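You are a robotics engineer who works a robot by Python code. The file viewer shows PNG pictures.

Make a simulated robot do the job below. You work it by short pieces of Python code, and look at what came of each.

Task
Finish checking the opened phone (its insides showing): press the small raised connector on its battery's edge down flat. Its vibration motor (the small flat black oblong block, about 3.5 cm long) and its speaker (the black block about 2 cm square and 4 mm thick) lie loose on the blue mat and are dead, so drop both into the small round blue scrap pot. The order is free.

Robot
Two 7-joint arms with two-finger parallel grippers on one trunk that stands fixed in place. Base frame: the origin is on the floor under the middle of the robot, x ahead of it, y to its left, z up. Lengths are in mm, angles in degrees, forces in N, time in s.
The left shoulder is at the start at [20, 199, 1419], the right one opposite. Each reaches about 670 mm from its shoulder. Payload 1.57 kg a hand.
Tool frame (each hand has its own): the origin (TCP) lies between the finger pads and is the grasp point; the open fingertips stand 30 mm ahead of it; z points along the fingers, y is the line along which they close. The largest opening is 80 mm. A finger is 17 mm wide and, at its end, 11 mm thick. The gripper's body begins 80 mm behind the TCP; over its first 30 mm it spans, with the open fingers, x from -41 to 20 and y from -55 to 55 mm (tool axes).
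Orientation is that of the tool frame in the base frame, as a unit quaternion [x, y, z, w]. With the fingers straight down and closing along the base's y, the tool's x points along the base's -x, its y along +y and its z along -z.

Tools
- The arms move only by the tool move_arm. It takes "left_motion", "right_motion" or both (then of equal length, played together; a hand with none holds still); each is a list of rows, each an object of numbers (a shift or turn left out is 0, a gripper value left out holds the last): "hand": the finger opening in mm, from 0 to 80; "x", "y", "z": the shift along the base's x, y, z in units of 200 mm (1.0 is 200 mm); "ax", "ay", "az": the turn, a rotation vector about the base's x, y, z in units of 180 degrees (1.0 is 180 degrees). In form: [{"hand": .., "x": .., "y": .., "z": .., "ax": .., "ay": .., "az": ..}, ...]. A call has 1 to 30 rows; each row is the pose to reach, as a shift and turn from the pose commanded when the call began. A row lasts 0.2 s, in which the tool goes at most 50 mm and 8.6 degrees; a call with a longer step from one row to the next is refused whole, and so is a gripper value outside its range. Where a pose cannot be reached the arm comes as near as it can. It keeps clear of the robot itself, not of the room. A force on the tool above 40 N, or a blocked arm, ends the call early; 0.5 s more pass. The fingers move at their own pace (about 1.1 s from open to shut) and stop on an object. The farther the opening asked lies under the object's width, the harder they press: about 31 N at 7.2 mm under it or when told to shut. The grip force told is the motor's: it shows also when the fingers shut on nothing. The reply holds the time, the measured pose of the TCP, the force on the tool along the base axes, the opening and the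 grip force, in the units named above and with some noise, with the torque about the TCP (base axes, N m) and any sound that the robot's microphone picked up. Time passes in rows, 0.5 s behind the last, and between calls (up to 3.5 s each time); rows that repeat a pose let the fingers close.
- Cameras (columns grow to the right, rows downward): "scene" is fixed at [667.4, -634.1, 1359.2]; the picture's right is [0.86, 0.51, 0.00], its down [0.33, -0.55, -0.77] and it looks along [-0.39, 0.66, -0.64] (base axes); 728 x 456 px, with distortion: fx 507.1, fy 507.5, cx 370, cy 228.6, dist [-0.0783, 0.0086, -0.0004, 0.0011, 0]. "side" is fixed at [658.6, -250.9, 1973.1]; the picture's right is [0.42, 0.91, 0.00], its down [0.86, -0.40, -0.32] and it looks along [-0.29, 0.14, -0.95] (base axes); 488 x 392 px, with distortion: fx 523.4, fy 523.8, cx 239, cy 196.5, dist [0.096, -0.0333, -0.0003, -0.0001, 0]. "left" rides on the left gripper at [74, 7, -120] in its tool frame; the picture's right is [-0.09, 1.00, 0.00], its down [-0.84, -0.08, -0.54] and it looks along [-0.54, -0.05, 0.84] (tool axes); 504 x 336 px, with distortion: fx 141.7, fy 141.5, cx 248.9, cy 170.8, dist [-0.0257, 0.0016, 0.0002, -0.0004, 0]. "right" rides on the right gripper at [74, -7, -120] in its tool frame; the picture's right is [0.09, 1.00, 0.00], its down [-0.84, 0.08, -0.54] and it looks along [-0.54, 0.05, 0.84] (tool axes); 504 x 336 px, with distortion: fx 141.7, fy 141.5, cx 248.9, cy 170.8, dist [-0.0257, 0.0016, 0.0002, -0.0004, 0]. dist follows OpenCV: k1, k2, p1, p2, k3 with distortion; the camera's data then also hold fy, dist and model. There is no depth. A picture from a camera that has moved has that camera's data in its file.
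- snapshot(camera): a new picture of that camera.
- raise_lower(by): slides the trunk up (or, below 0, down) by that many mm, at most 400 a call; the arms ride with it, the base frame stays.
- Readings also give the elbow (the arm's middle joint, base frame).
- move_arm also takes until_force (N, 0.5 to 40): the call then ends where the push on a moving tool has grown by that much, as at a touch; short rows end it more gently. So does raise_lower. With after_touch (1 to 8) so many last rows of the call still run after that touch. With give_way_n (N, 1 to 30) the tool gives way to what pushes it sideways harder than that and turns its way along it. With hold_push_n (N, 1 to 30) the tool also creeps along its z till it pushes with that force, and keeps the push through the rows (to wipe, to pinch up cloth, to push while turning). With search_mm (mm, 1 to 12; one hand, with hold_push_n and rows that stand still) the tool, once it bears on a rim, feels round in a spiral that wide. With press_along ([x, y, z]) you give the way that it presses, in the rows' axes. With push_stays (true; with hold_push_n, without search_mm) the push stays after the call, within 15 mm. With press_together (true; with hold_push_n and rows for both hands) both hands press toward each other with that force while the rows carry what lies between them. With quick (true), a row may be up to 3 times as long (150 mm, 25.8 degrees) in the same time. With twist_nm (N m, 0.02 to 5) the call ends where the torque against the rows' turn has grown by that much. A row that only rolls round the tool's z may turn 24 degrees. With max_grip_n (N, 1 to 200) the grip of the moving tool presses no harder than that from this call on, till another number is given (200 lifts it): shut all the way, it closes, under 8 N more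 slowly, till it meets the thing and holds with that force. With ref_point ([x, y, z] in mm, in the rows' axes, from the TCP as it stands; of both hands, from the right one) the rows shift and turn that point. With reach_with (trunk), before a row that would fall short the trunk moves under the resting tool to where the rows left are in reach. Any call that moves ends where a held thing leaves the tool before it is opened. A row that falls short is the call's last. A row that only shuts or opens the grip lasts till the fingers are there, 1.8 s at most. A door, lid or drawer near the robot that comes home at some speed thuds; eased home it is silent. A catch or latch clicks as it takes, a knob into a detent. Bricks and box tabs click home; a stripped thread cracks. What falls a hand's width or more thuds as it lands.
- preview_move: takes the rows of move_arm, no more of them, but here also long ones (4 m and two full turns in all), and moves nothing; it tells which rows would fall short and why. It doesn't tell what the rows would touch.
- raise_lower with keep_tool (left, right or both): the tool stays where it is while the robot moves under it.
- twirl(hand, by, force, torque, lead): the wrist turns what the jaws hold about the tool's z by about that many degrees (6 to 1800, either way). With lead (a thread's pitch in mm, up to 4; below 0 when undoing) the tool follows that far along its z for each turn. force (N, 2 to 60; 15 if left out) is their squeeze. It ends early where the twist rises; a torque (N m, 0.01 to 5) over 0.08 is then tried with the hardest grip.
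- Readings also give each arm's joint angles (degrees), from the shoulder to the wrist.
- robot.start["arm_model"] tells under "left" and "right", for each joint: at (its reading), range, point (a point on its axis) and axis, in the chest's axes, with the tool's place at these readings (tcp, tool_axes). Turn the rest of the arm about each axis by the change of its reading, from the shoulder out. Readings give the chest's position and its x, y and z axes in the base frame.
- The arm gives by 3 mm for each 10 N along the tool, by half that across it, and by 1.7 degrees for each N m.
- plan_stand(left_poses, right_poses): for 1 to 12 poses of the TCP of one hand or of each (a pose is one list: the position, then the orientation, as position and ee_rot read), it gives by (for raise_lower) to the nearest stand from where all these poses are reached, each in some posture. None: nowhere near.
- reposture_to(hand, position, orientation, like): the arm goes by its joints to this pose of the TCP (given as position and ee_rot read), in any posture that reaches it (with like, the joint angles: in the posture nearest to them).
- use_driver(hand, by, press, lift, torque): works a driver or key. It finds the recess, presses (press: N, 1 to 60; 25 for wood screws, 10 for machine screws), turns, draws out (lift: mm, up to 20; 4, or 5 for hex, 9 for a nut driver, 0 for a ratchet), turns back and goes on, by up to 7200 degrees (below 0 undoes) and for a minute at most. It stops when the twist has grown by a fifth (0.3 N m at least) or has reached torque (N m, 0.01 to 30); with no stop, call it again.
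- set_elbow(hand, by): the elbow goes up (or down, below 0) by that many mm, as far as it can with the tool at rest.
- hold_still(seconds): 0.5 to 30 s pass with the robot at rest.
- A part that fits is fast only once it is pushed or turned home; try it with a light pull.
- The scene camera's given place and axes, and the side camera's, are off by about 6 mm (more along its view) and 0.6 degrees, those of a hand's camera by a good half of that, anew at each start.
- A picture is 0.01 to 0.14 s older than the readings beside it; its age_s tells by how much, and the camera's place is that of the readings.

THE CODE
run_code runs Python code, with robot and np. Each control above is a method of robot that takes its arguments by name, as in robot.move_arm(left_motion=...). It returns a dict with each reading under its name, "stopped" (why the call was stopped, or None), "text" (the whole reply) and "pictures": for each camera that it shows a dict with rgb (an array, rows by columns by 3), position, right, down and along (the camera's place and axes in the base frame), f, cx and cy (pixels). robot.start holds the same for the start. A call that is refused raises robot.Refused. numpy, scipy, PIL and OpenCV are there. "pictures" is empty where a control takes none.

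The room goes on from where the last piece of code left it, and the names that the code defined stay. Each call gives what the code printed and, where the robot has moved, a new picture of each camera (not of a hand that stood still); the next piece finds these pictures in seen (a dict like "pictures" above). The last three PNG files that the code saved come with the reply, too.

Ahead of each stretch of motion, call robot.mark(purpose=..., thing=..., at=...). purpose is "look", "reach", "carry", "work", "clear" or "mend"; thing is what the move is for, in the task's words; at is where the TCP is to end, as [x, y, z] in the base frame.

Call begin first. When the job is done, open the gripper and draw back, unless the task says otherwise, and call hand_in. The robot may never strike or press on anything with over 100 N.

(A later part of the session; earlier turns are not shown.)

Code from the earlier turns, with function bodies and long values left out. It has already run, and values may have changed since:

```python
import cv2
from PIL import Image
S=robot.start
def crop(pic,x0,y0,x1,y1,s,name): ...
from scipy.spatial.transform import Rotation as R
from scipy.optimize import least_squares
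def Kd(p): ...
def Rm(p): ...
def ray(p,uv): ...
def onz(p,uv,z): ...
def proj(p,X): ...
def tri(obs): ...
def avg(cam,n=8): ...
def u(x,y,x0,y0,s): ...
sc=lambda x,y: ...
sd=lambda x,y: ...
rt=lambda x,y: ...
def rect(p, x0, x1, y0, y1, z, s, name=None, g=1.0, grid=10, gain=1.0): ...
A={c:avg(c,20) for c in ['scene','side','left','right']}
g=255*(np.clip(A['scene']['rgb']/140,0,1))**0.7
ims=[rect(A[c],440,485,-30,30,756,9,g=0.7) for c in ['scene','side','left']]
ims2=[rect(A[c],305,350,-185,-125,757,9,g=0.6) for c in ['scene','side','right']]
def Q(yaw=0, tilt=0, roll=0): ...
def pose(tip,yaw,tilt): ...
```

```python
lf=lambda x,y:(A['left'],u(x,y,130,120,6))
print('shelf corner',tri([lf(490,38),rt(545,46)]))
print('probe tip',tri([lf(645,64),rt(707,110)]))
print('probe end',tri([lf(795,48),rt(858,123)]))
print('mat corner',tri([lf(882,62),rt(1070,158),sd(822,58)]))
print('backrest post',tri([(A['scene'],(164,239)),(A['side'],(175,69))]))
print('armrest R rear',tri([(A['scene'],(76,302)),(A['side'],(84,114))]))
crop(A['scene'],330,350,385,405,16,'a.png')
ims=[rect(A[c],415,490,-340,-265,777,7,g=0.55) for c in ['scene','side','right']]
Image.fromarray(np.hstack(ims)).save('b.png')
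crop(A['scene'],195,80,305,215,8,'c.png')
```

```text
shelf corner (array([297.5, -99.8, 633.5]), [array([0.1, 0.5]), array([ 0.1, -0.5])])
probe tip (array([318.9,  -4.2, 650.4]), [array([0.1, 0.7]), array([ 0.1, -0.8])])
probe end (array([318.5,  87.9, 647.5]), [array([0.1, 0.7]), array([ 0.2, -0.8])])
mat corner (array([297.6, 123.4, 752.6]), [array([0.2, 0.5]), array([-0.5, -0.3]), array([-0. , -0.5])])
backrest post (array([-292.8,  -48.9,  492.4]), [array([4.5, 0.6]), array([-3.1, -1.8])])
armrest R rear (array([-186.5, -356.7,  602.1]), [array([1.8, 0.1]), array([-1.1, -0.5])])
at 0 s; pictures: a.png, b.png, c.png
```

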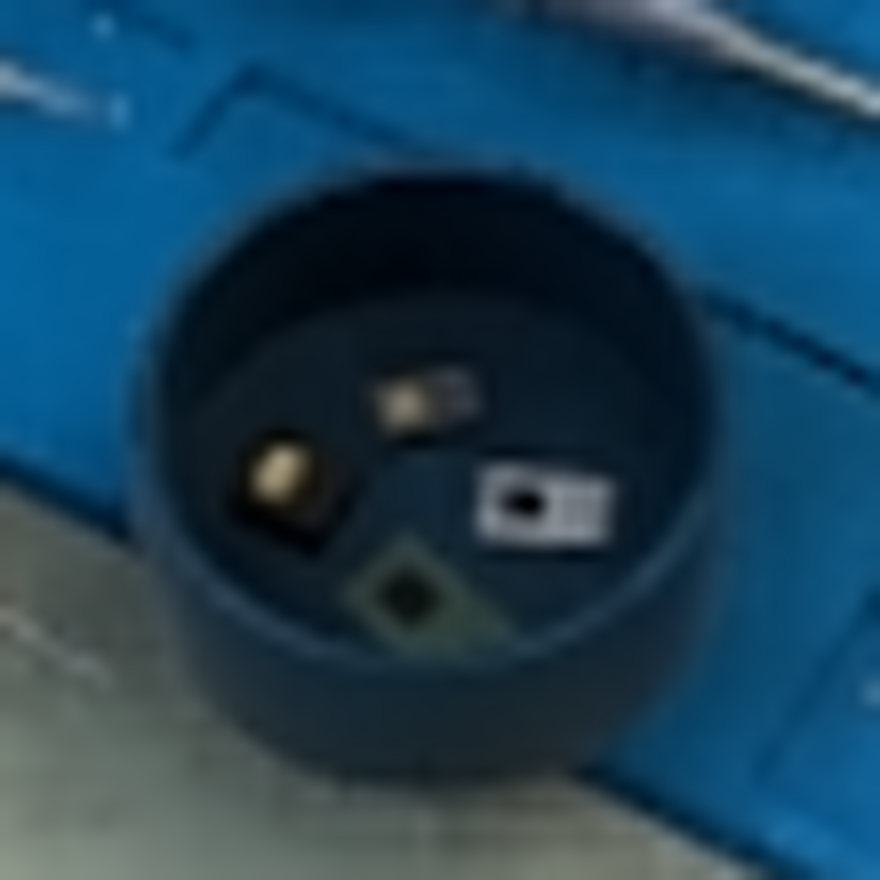

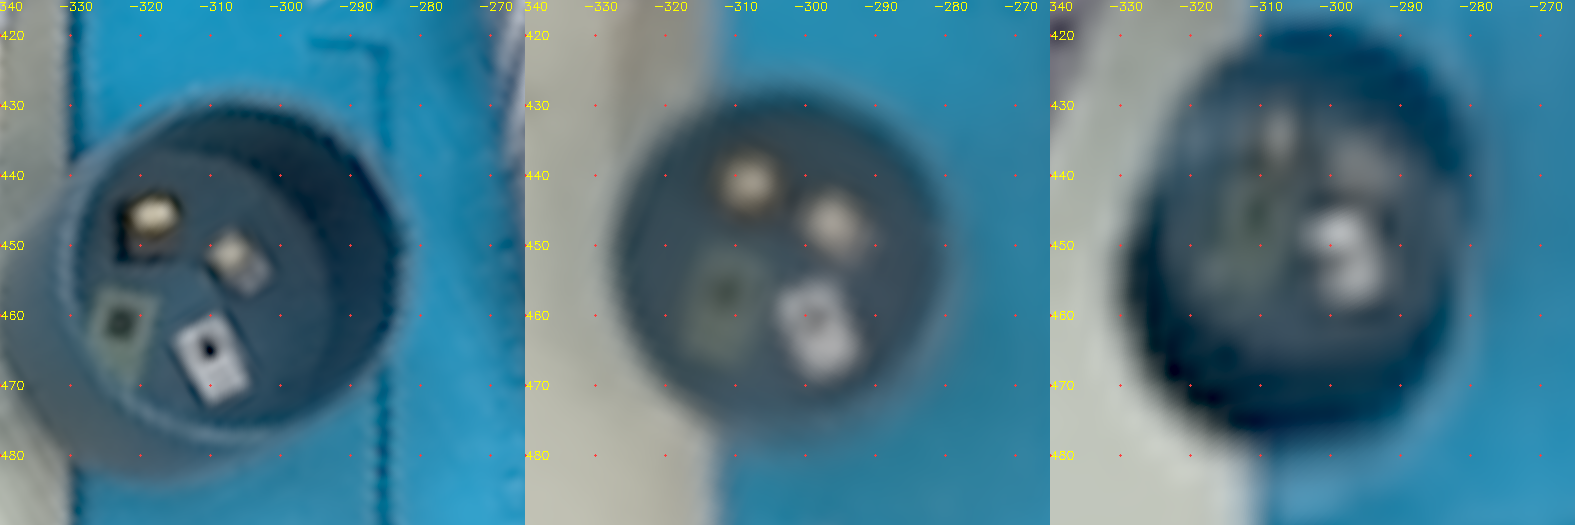

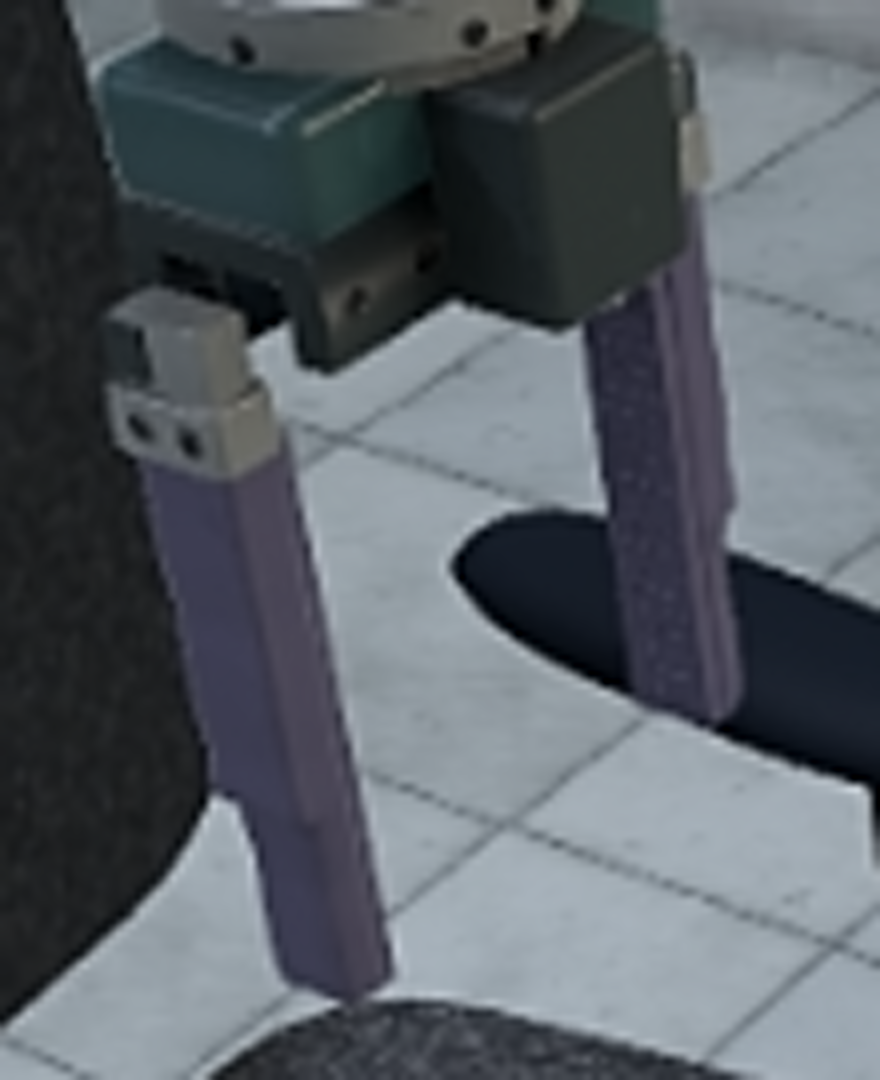

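```python
AM=S['arm_model']
def fk(side,q):
    m=AM[side];Rr=np.eye(3);t=np.zeros(3);pts=[]
    for i in range(7):
        ax=np.array(m['axis'][i]);ax=ax/np.linalg.norm(ax);p=np.array(m['point'][i])
        pts.append(Rr@p+t)
        Ri=R.from_rotvec(ax*np.radians(q[i]-m['at'][i])).as_matrix()
        t=t+Rr@(p-Ri@p);Rr=Rr@Ri
    return Rr@np.array(m['tcp'])+t,R.from_matrix(Rr@np.array(m['tool_axes']).T),pts
def ik(side,pos,rot,cz,q0):
    m=AM[side];lo,hi=np.array(m['range']).T;c=np.array([0,0,cz])
    def f(q):
        p,r,_=fk(side,q);return np.r_[p+c-pos,200*(r*rot.inv()).as_rotvec(),0.01*(q-q0)]
    s=least_squares(f,np.clip(q0,lo+.1,hi-.1),bounds=(lo,hi));return s.x,np.linalg.norm(s.fun[:6]),fk(side,s.x)[2][3]+c
for cz in [1119,1089]:
  q=np.array(AM['right']['at'])
  for nm,tip,yw,tl in [('hov',[326,-155,800],18,0),('spk',[326,-155,754],18,0),('pot',[453,-305,780],0,8),('conh',[362,-44,790],0,0),('con',[362,-44,762],0,0),('con15',[370,-44,764],0,15),('m13',[468,0,756],-5,13),('m15',[468,0,756],-5,15),('m17',[468,0,756],-5,17),('pot15',[459,-305,781],-5,15)]:
    ps=pose(tip,yw,tl);q,e,el=ik('right',np.array(ps[:3]),R.from_quat(ps[3:]),cz,q);print(cz,nm,q,round(e,2),el)

cmd={'right':[np.array(S['right_position'],float),R.from_quat([0,1,0,0]),80.],'left':[np.array(S['left_position'],float),R.from_quat([0,1,0,0]),80.]}
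from scipy.special import comb
def rows_to(side,pos,rot=None,hand=None,via=(),n=None,speed=28,hand_span=(0,1),rot_span=(0,1)):
    p0,r0,h0=cmd[side];rot=r0 if rot is None else rot
    C=np.array([p0]+[np.array(v,float) for v in via]+[np.array(pos,float)]);k=len(C)-1
    t=np.linspace(0,1,400);B=sum(comb(k,i)*((t**i)*(1-t)**(k-i))[:,None]*C[i] for i in range(k+1))
    L=np.r_[0,np.cumsum(np.linalg.norm(np.diff(B,axis=0),axis=1))]+t*1e-6
    rv=(rot*r0.inv()).as_rotvec(degrees=True)
    if n is None:n=int(max(3,np.ceil(L[-1]*1.57/speed),np.ceil(np.linalg.norm(rv)*1.57/6)))
    rows=[]
    for i in range(1,n+1):
        s=(1-np.cos(np.pi*i/n))/2;p=np.array([np.interp(s*L[-1],L,B[:,j]) for j in range(3)]);d=(p-p0)/200
        a=rv*np.clip((s-rot_span[0])/(rot_span[1]-rot_span[0]),0,1)/180
        r=dict(x=d[0],y=d[1],z=d[2],ax=a[0],ay=a[1],az=a[2])
        if hand is not None:r['hand']=h0+(hand-h0)*np.clip((i/n-hand_span[0])/(hand_span[1]-hand_span[0]),0,1)
        rows.append({k_:float(v) for k_,v in r.items()})
    return rows,[np.array(pos,float),rot,h0 if hand is None else hand]
rr,cr=rows_to('right',[326,-155,1006],Q(18,0),38,n=8,hand_span=(0,.8))
rl,cl=rows_to('left',[222,130,1046],n=8)
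print(robot.preview_move(right_motion=rr,left_motion=rl)['text'])
```

```text
1119 hov [  39.7   28.7  -41.1  106.    50.1 -114.5   31. ] 0.0 [ 174.4 -298.5  963.7]
1119 spk [  35.2   28.8  -44.2  101.    45.4 -105.8   27.9] 0.0 [ 161.4 -298.2  951.5]
1119 pot [ 52.4  33.4 -36.3  59.3  47.  -88.9   8.3] 0.01 [ 197.9 -317.7 1008.8]
1119 conh [  48.     3.8  -47.2   80.2   37.9 -110.6   49.3] 0.0 [ 210.3 -195.6  971.7]
1119 con [  45.7    3.9  -48.8   76.8   36.2 -105.4   47.8] 0.0 [ 203.9 -195.5  963.9]
1119 con15 [  38.7    9.8  -53.5   95.1   25.1 -101.1   55.1] 0.0 [ 181.8 -219.   942. ]
1119 m13 [ 64.9 -18.9 -49.5  20.1  28.7 -72.   40.8] 0.06 [ 226.2 -102.4 1041.2]
1119 m15 [ 60.3 -14.7 -51.3  32.7  26.4 -76.   45.1] 0.0 [ 224.7 -118.6 1021.3]
1119 m17 [ 57.7 -12.3 -52.6  39.8  24.5 -77.5  47.8] 0.0 [ 222.2 -127.7 1009.8]
1119 pot15 [ 46.1  37.6 -35.3  71.3  45.5 -84.4  18.8] 0.0 [ 178.  -332.9  996.6]
1089 hov [  47.5   32.1  -45.7  108.    59.2 -115.    36.8] 0.0 [ 189.1 -310.2  958.9]
1089 spk [  42.5   32.6  -49.1  104.5   53.7 -107.    33.8] 0.0 [ 175.9 -311.2  944.2]
1089 pot [ 57.3  37.3 -42.4  63.1  53.4 -91.5  11.8] 0.0 [ 199.7 -329.6  996.7]
1089 conh [  54.7    6.6  -51.7   82.7   47.4 -112.1   55. ] 0.0 [ 225.1 -206.   963.4]
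1089 con [  52.     6.9  -53.6   80.4   45.3 -107.4   53.6] 0.0 [ 218.7 -206.8  953.5]
1089 con15 [  46.3   12.6  -58.    98.6   33.8 -103.9   61.3] 0.0 [ 201.9 -229.5  934.5]
1089 m13 [ 65.5 -13.  -55.9  34.8  35.2 -81.1  45.9] 0.02 [ 233.7 -123.8 1007.8]
1089 m15 [ 63.2 -10.6 -57.   41.8  33.5 -82.4  49. ] 0.0 [ 232.7 -133.3  997.6]
1089 m17 [ 61.4  -8.7 -58.1  47.3  31.9 -83.1  51.5] 0.0 [ 231.3 -140.7  989.6]
1089 pot15 [ 51.8  41.9 -41.6  74.6  51.8 -86.5  22.4] 0.0 [ 181.2 -345.5  987. ]
left hand would fall short: row 4, 5, 6, 7, 8 (row 4: the arm would meet the robot's body; short by 10.0 mm and 0.0 degrees; another posture of the arm reaches the last pose; with reach_with the robot looks for a place from which the rows are in reach)
at 0 s; pictures: scene, side
```

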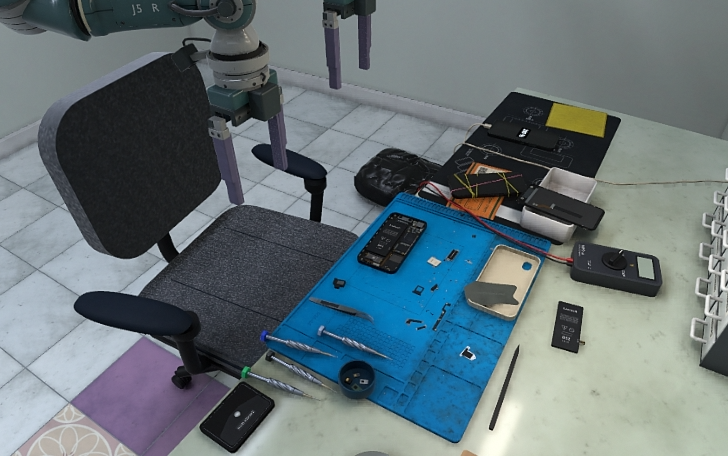

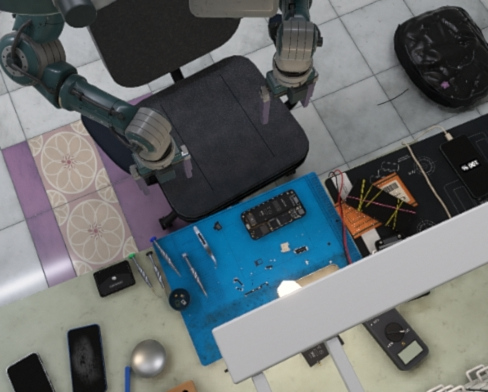

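```python
for p in [[237,100,1046],[237,110,1025],[240,110,1010],[235,130,1000],[245,110,1046]]:
    rl,cl=rows_to('left',p,n=8)
    print(p,robot.preview_move(right_motion=rr,left_motion=rl)['text'])
```

```text
[237, 100, 1046] left hand would fall short: row 6, 7, 8 (row 6: the arm would meet the robot's body; short by 6.0 mm and 0.0 degrees; another posture of the arm reaches the last pose; with reach_with the robot looks for a place from which the rows are in reach)
[237, 110, 1025] every row is in reach
[240, 110, 1010] every row is in reach
[235, 130, 1000] every row is in reach
[245, 110, 1046] left hand would fall short: row 6, 7, 8 (row 6: the arm would meet the robot's body; short by 4.0 mm and 0.0 degrees; another posture of the arm reaches the last pose; with reach_with the robot looks for a place from which the rows are in reach)
at 0 s; pictures: scene, side
```

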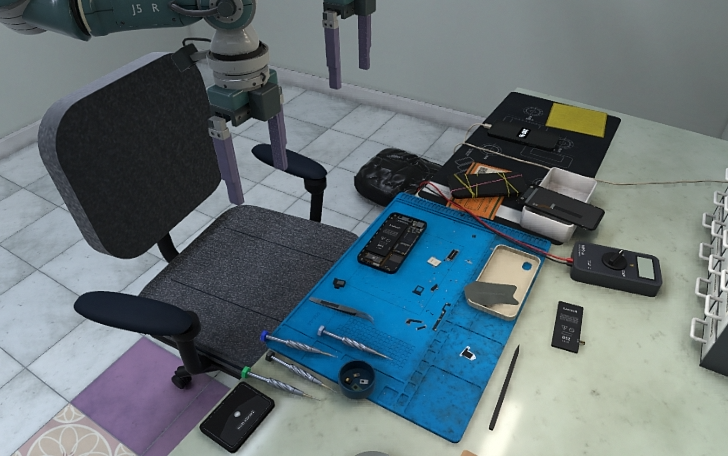

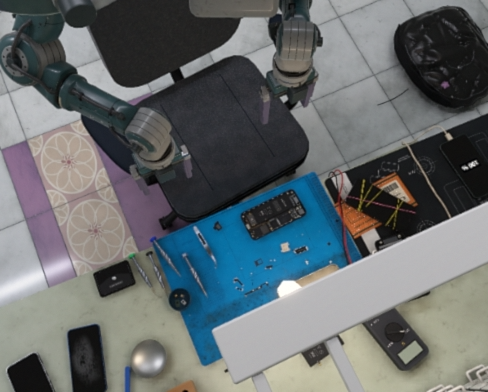

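```python
def show(r):
    print({k:r.get(k) for k in ['stopped','time','right_position','right_ee_rot','right_contact_force','right_ft_torque','right_width','right_gripper_force','right_joint angles','right_elbow','left_position','left_contact_force','chest position']})
robot.mark(purpose='reach',thing='speaker',at=[326,-155,826])
r=robot.move_arm(right_motion=rr);cmd['right']=cr;show(r)
V={'start':A['right']};RD={'start':S}
V['hi']=avg('right',10);RD['hi']=r
SC={'start':A['scene'],'hi':avg('scene',6)};SD={'start':A['side'],'hi':avg('side',6)}
r=robot.raise_lower(by=-180);print(r['text'])
V['h1']=avg('right',10);RD['h1']=r;SC['h1']=avg('scene',6);SD['h1']=avg('side',6);L1=avg('left',10)
crop(V['h1'],190,100,420,230,6,'a.png')
crop(255*(L1['rgb']/255)**.7,110,110,330,240,6,'b.png')
```

```text
{'stopped': None, 'time': 2.1, 'right_position': [325.9, -155.7, 1006.4], 'right_ee_rot': [-0.156, 0.988, 0.0, -0.002], 'right_contact_force': [0.9, -0.7, 0.4], 'right_ft_torque': [0.0, -0.02, 0.0], 'right_width': 37.4, 'right_gripper_force': 0.2, 'right_joint angles': [29.4, 25.4, -47.0, 87.1, 37.9, -91.3, 21.7], 'right_elbow': [143.6, -280.6, 1231.5], 'left_position': [237.4, 46.9, 1045.9], 'left_contact_force': [0.2, 0.7, -0.3], 'chest position': [-0.8, 0.8, 1419.0]}
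time: 4.9
left_position: [236.0, 46.5, 866.2]
left_ee_rot: [0.0, 1.0, 0.0, 0.0]
left_contact_force: [0.2, 0.5, 0.0]
left_ft_torque: [0.02, 0.03, 0.0]
left_width: 80.2
left_gripper_force: 0.0
left_joint angles: [2.5, -8.9, -30.6, 108.9, -7.1, -115.4, 28.0]
left_elbow: [54.8, 146.6, 1005.2]
right_position: [325.1, -155.8, 827.2]
right_ee_rot: [-0.156, 0.988, 0.0, 0.0]
right_contact_force: [-0.3, 0.8, 0.2]
right_ft_torque: [0.01, 0.0, 0.01]
right_width: 37.4
right_gripper_force: 0.0
right_joint angles: [29.4, 25.6, -47.2, 87.5, 38.1, -91.5, 22.0]
right_elbow: [146.1, -285.3, 1053.5]
trunk travel left (down, up): [-614.0, 626.0]
chest position: [-0.3, -0.3, 1239.0]
chest axes: [[1.0, 0.0, 0.0], [0.0, 1.0, 0.0001], [0.0, -0.0001, 1.0]]
at 5 s; pictures: scene, right, left, side, a.png, b.png
```

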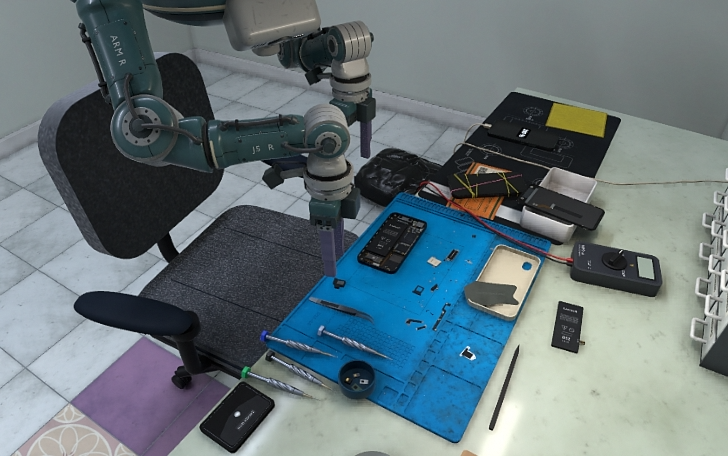

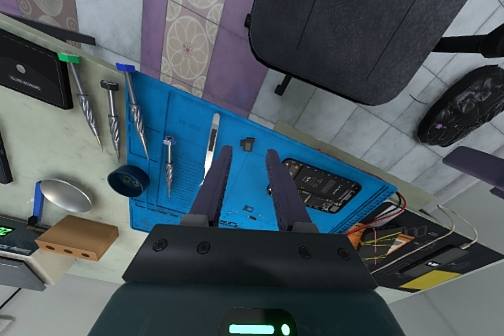

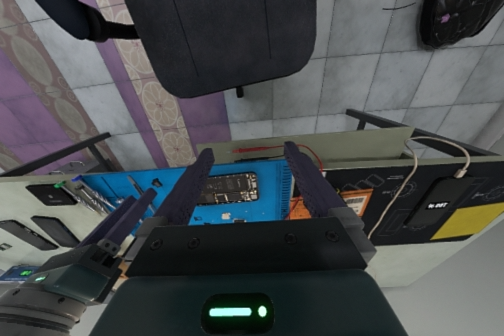

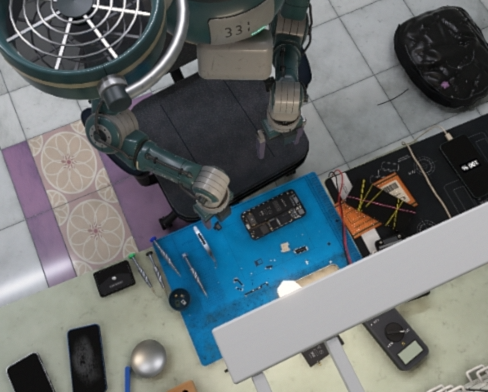

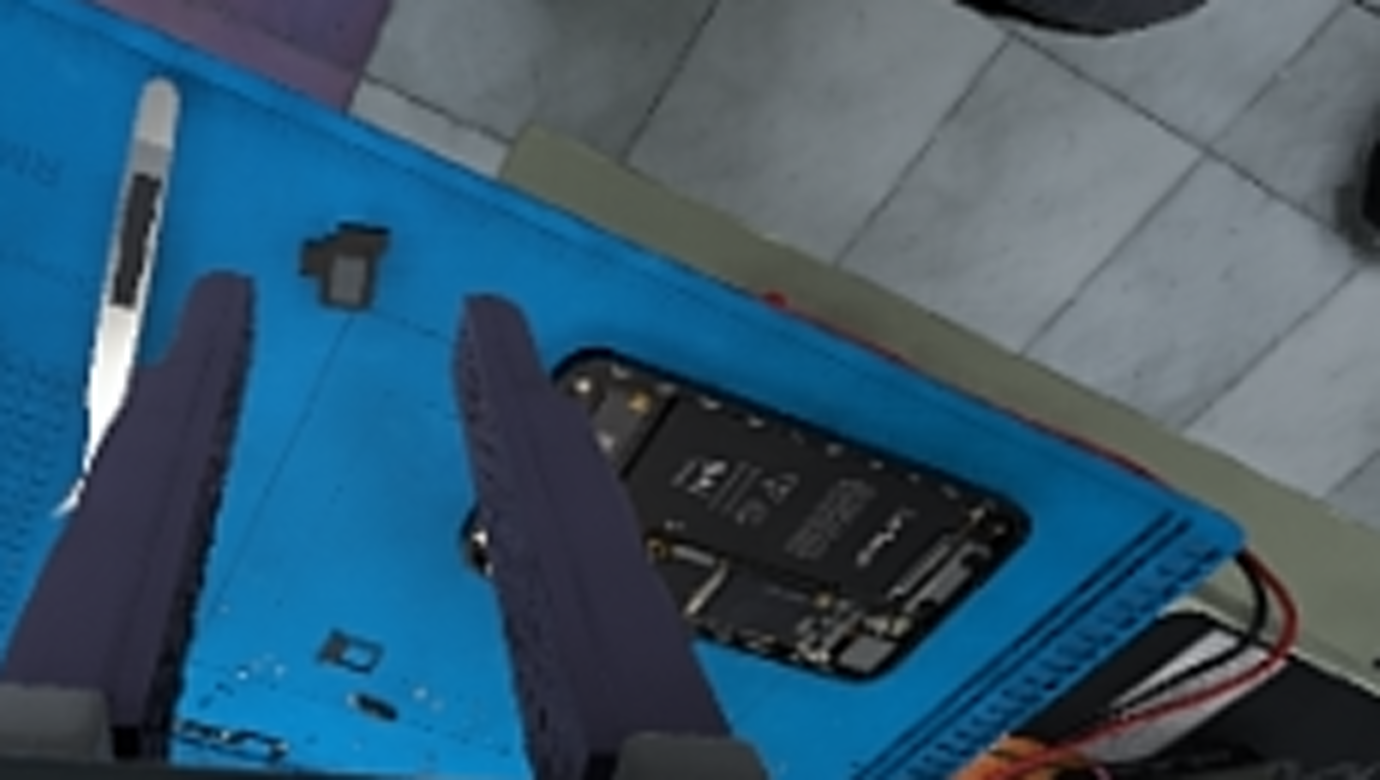

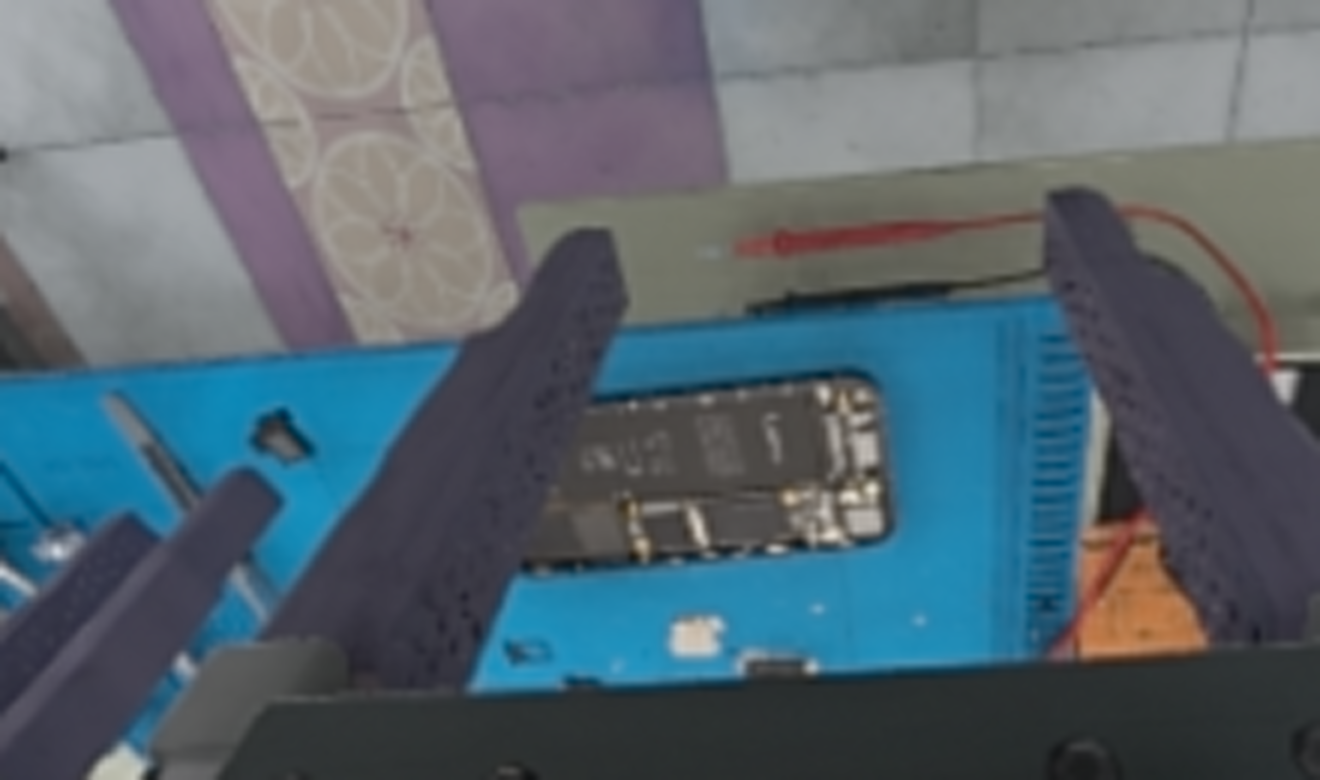

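```python
robot.mark(purpose='reach',thing='speaker',at=[326,-155,826])
r=robot.raise_lower(by=-125,keep_tool='right');print(r['text'])
V['h2']=avg('right',10);RD['h2']=r;SC['h2']=avg('scene',6);SD['h2']=avg('side',6);L2=avg('left',10)
ims=[rect(V[c],300,355,-190,-125,757,8,g=0.6) for c in ['hi','h1','h2']]
Image.fromarray(np.hstack(ims)).save('a.png')
def tips(pos,rot,w):
    return [rot.apply([[8.5,s*w/2,30],[8.5,s*(w/2+11),30],[-8.5,s*(w/2+11),30],[-8.5,s*w/2,30]])+pos for s in (-1,1)]
def over(p,polys,x0,y0,x1,y1,s,name=None,g=0.75):
    im=cv2.resize(np.ascontiguousarray(p['rgb'][y0:y1,x0:x1]).astype(np.float32),None,fx=s,fy=s,interpolation=cv2.INTER_CUBIC)
    im=(255*np.clip(im/255,0,1)**g).astype(np.uint8)
    for P_ in polys:
        q=(proj(p,P_)-[x0,y0]+.5)*s-.5
        cv2.polylines(im,[np.round(q).astype(np.int32)],True,(255,255,0),1)
        if len(q)==1: cv2.circle(im,tuple(int(v) for v in q[0]),3,(255,0,0),1)
    if name:Image.fromarray(im).save(name)
    return im
T=tips(np.array(r['right_position']),R.from_quat(r['right_ee_rot']),r['right_width'])
over(V['h2'],T,210,125,295,175,14,'b.png')
over(SC['h2'],T,305,235,365,300,14,'c.png')
for k in V:
    rr_=R.from_quat(RD[k]['right_ee_rot']);print(k,V[k]['position'],rr_.inv().apply(V[k]['position']-np.array(RD[k]['right_position'])),np.round(Rm(V[k])@rr_.as_matrix(),4).tolist())
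print([robot.snapshot(camera='right')['pictures']['right']['position'] for i in range(4)])
```

```text
time: 7.3
left_position: [237.9, 46.3, 742.7]
left_ee_rot: [0.0, 1.0, 0.0, 0.0]
left_contact_force: [0.3, 0.1, -0.5]
left_ft_torque: [0.04, -0.02, 0.03]
left_width: 80.2
left_gripper_force: 0.0
left_joint angles: [2.4, -9.0, -30.5, 108.8, -7.2, -115.3, 28.0]
left_elbow: [54.4, 147.7, 881.6]
right_position: [325.1, -155.7, 827.2]
right_ee_rot: [-0.156, 0.988, 0.0, 0.0]
right_contact_force: [-0.3, -0.1, -0.3]
right_ft_torque: [0.0, 0.03, 0.01]
right_width: 37.4
right_gripper_force: 0.0
right_joint angles: [39.3, 28.2, -40.2, 106.3, 49.7, -115.6, 30.8]
right_elbow: [174.8, -298.6, 958.1]
trunk travel left (down, up): [-489.0, 751.0]
chest position: [-0.0, 0.2, 1114.4]
chest axes: [[1.0, 0.0, 0.0], [0.0, 1.0, 0.0], [0.0, 0.0, 1.0]]
start [ 189.9 -234.  1125.3] [  74.9   -6.1 -119.3] [[0.0912, 0.9958, 0.0005], [-0.8363, 0.0769, -0.5429], [-0.5406, 0.0491, 0.8398]]
hi [ 257.  -184.4 1128.7] [  74.9   -6.  -122. ] [[0.0936, 0.9956, 0.0017], [-0.8364, 0.0795, -0.5424], [-0.5401, 0.0494, 0.8401]]
h1 [ 257.4 -183.6  947.6] [  73.    -5.6 -120.4] [[0.0923, 0.9957, -0.0006], [-0.8371, 0.0773, -0.5415], [-0.5391, 0.0505, 0.8407]]
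h2 [ 257.5 -183.4  947.6] [  72.8   -5.5 -120.4] [[0.0923, 0.9957, -0.0002], [-0.8373, 0.0775, -0.5412], [-0.5389, 0.0501, 0.8409]]
[array([ 257.5, -183.4,  947.6]), array([ 257.5, -183.4,  947.6]), array([ 257.5, -183.4,  947.6]), array([ 257.5, -183.4,  947.6])]
at 7 s; pictures: scene, left, side, a.png, b.png, c.png
```

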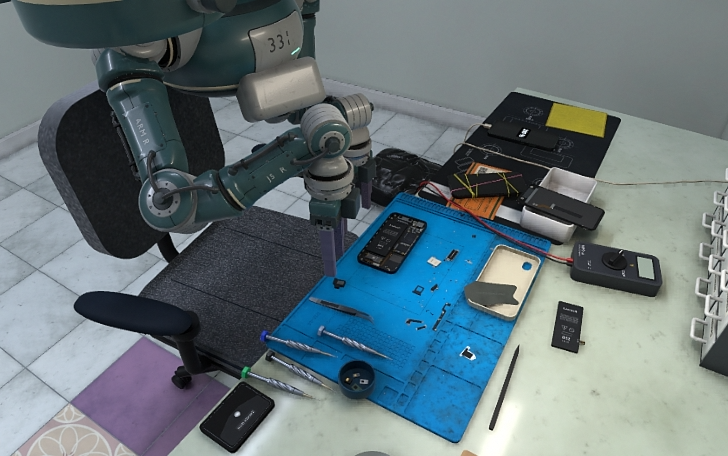

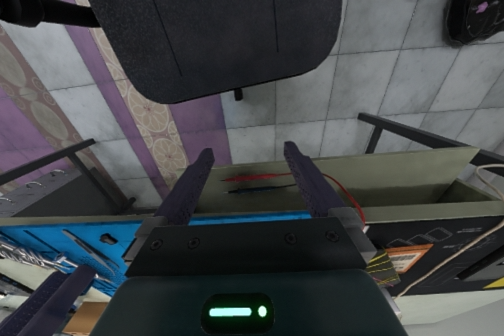

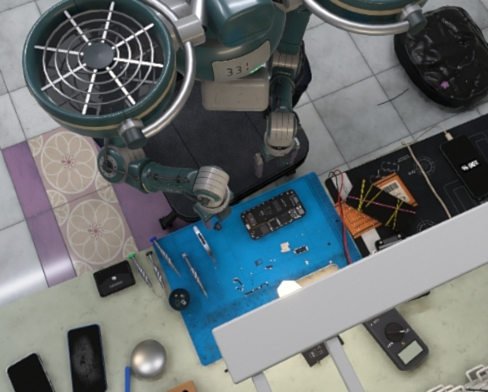

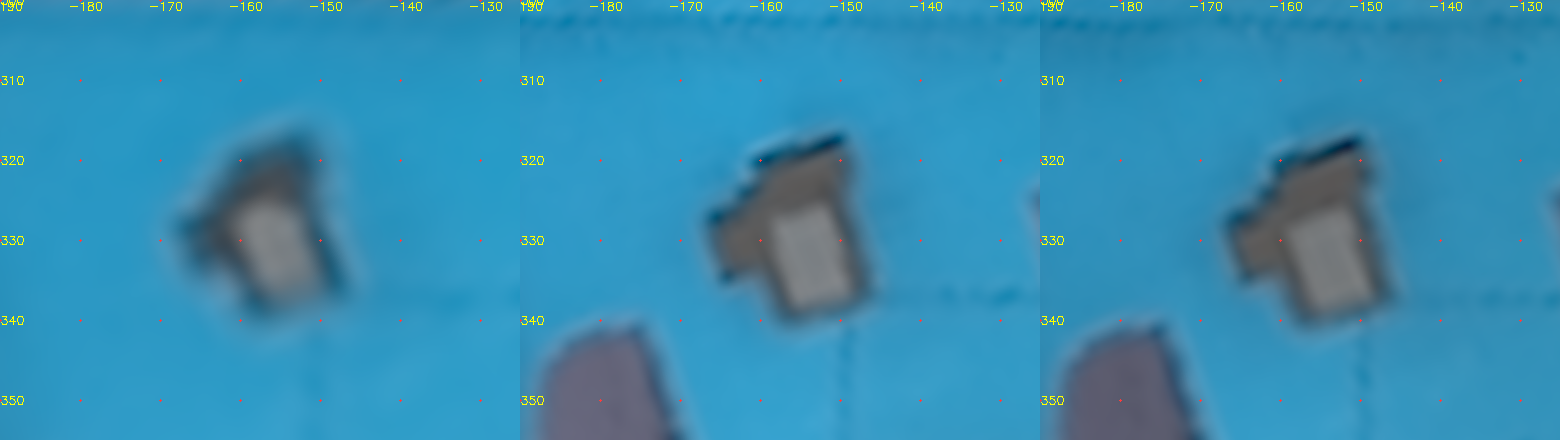

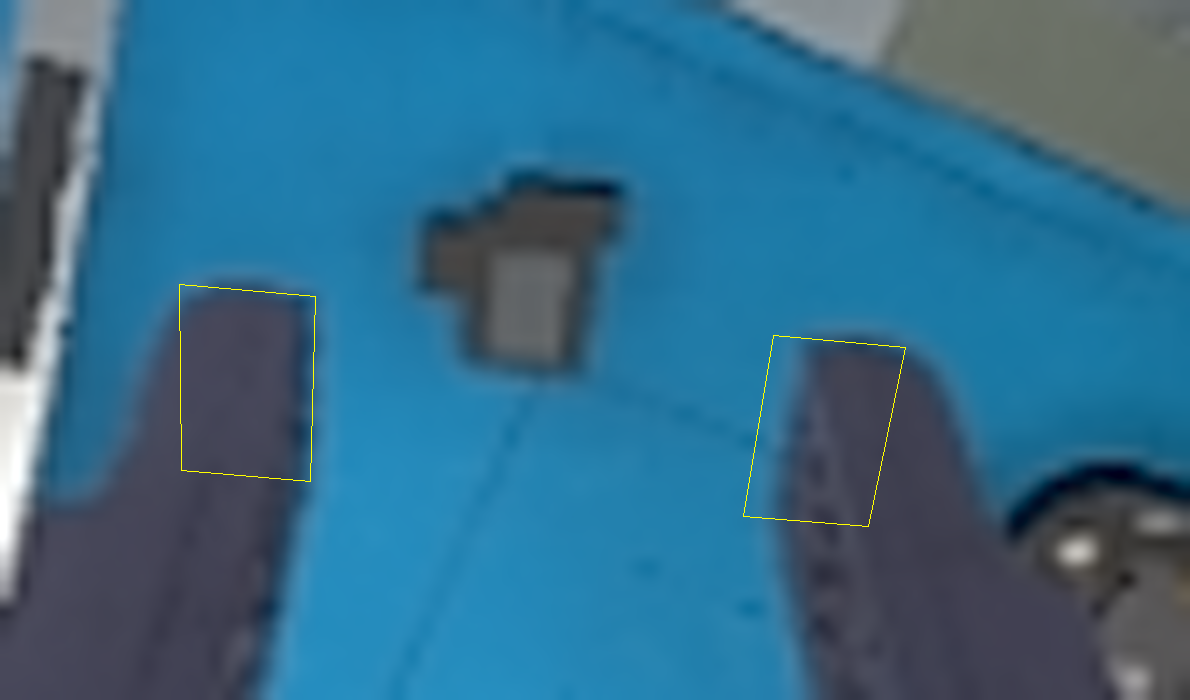

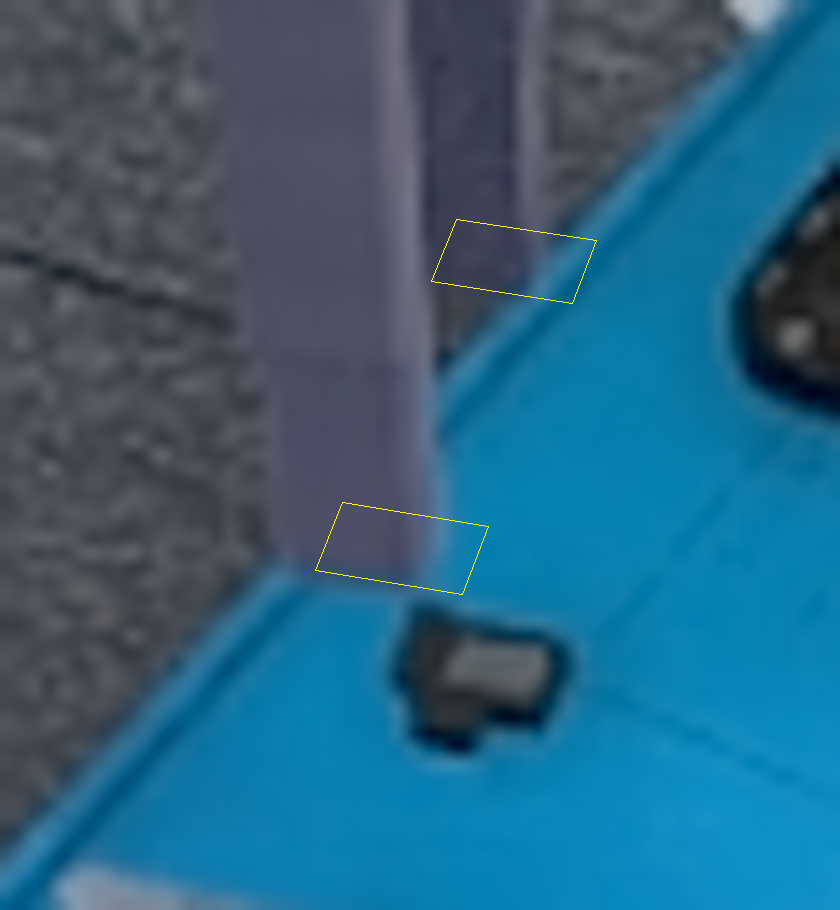

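```python
cmd['right'][0]=np.array([325.3,-155.5,827.0])
robot.mark(purpose='reach',thing='speaker',at=[330,-158,784])
rows,c=rows_to('right',[330,-158,789],via=[[330,-158,812]],n=6)
r=robot.move_arm(right_motion=rows);cmd['right']=c;show(r)
V['g0']=avg('right',8);RD['g0']=r;SC['g0']=avg('scene',6)
T=tips(np.array(r['right_position']),R.from_quat(r['right_ee_rot']),r['right_width'])
over(V['g0'],T,210,125,295,175,14,'b.png')
over(SC['g0'],T,305,245,365,310,14,'c.png')
r=robot.move_arm(right_motion=[dict(z=-i*1.0/200) for i in range(1,12)],until_force=2.5);print(r['text'])
```

```text
{'stopped': None, 'time': 8.8, 'right_position': [330.1, -157.4, 788.7], 'right_ee_rot': [-0.156, 0.988, 0.0, -0.001], 'right_contact_force': [0.6, 0.2, 0.1], 'right_ft_torque': [0.0, -0.02, -0.01], 'right_width': 37.4, 'right_gripper_force': 0.1, 'right_joint angles': [40.2, 31.8, -49.1, 100.7, 50.7, -103.9, 30.7], 'right_elbow': [174.8, -307.0, 960.2], 'left_position': [237.7, 46.3, 742.3], 'left_contact_force': [-0.1, 0.5, 0.3], 'chest position': [-0.0, 0.2, 1114.9]}
time: 10.9
left_position: [237.7, 46.4, 742.2]
left_ee_rot: [0.0, 1.0, 0.0, 0.0]
left_contact_force: [-0.3, 0.5, 0.2]
left_ft_torque: [0.0, 0.01, 0.01]
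left_width: 80.2
left_gripper_force: 0.0
left_joint angles: [2.3, -9.0, -30.5, 108.6, -7.2, -115.1, 28.0]
left_elbow: [49.7, 149.0, 883.6]
right_position: [330.8, -156.9, 783.0]
right_ee_rot: [-0.156, 0.988, 0.0, -0.002]
right_contact_force: [0.2, 0.6, 0.4]
right_ft_torque: [0.03, 0.05, 0.0]
right_width: 37.4
right_gripper_force: 0.1
right_joint angles: [39.7, 31.7, -49.3, 100.1, 50.2, -103.0, 30.3]
right_elbow: [172.0, -309.7, 960.6]
right joints allow a turn about the tool's z of: [150.0, -210.0]
trunk travel left (down, up): [-489.0, 751.0]
chest position: [-0.0, 0.2, 1114.9]
chest axes: [[1.0, 0.0, 0.0], [0.0, 1.0, 0.0], [0.0, 0.0, 1.0]]
stopped in row 8 (right hand): the force on the tool changed by as much as was asked; the commanded pose now lies on the row's line, as far along as the tool got
at 11 s; pictures: scene, right, side, b.png, c.png
```

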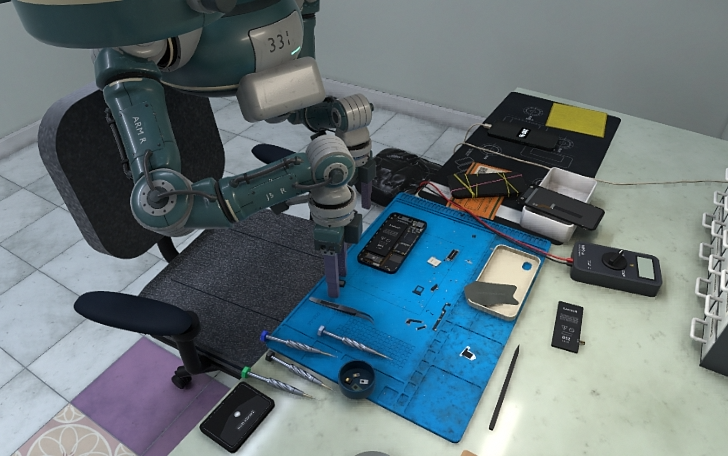

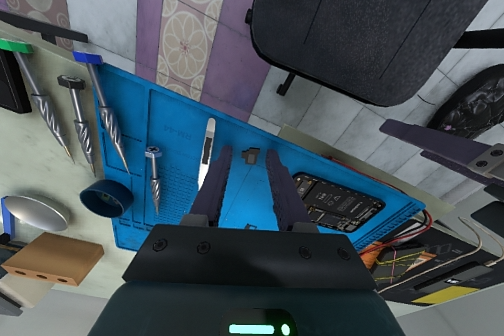

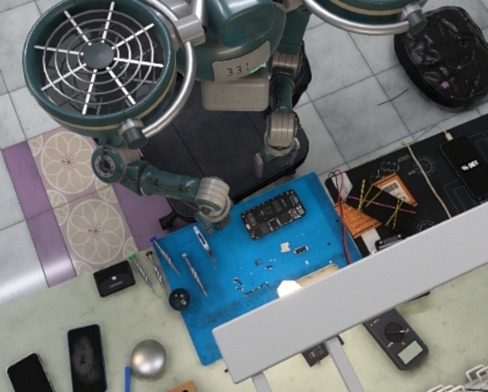

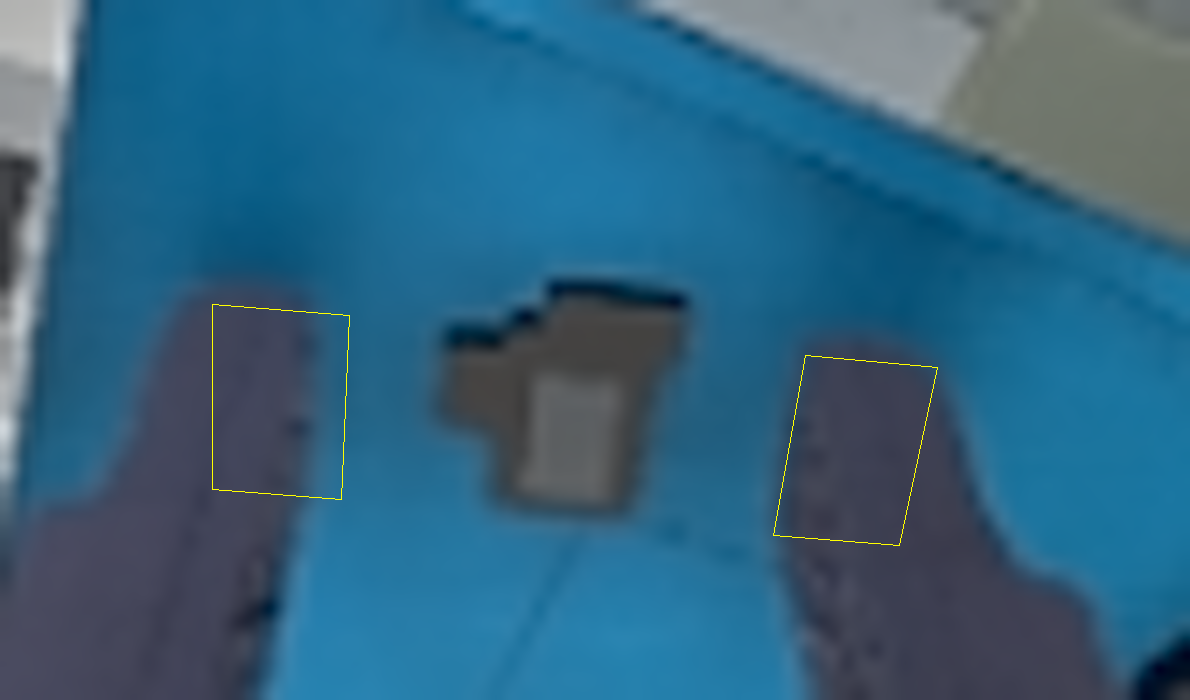

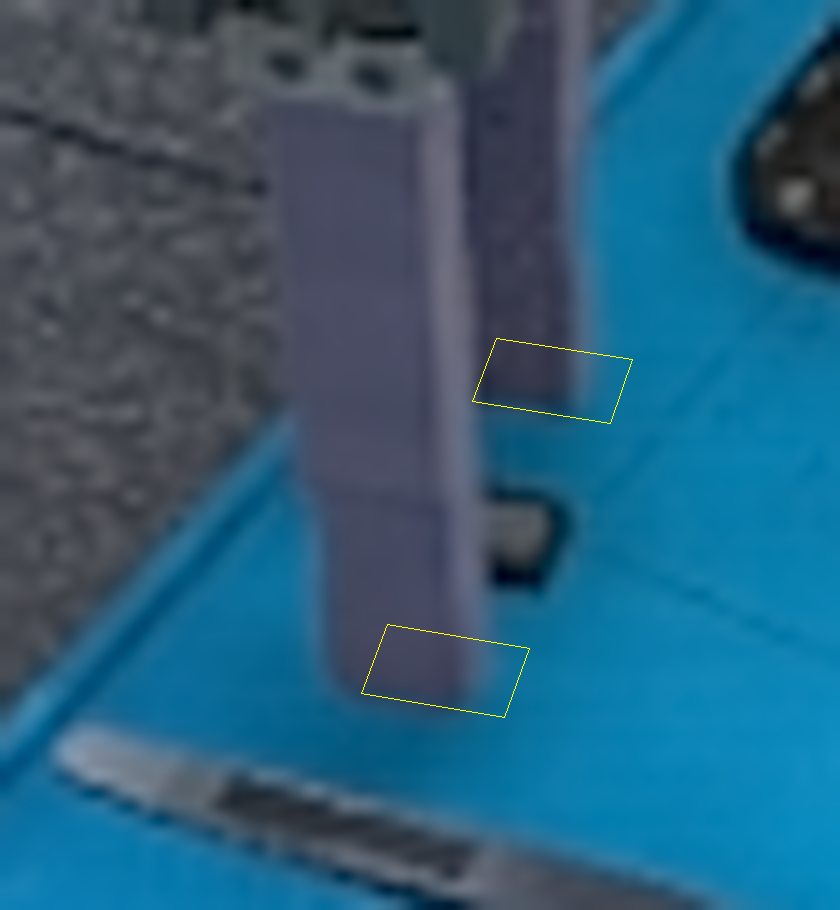

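```python
V['g1']=avg('right',12);RD['g1']=r;SC['g1']=avg('scene',6)
cmd['right'][0]=np.array([330,-158,783.1])
robot.mark(purpose='reach',thing='speaker',at=[330,-158,783.5])
r=robot.move_arm(right_motion=[dict(z=0.4/200,hand=0)]*5,max_grip_n=12);show(r)
cmd['right'][0]=np.array([330,-158,783.5]);cmd['right'][2]=0
V['g2']=avg('right',12);RD['g2']=r
over(V['g2'],[],210,125,295,175,14,'a.png')
ims=[rect(V[c],415,490,-340,-265,775,6,g=0.6) for c in ['hi','h2','g1']]
Image.fromarray(np.hstack(ims)).save('b.png')
over(V['g2'],[],275,165,390,240,12,'c.png',g=0.55)
```

```text
{'stopped': None, 'time': 13.3, 'right_position': [330.8, -156.9, 783.1], 'right_ee_rot': [-0.156, 0.988, 0.0, -0.001], 'right_contact_force': [0.3, -0.2, -0.9], 'right_ft_torque': [-0.04, -0.01, -0.02], 'right_width': 19.1, 'right_gripper_force': 11.5, 'right_joint angles': [39.7, 31.7, -49.3, 100.1, 50.2, -103.0, 30.3], 'right_elbow': [172.0, -309.7, 960.6], 'left_position': [237.7, 46.3, 742.3], 'left_contact_force': [-0.1, 0.2, 0.4], 'chest position': [-0.0, 0.2, 1114.9]}
at 13 s; pictures: scene, right, side, a.png, b.png, c.png
```

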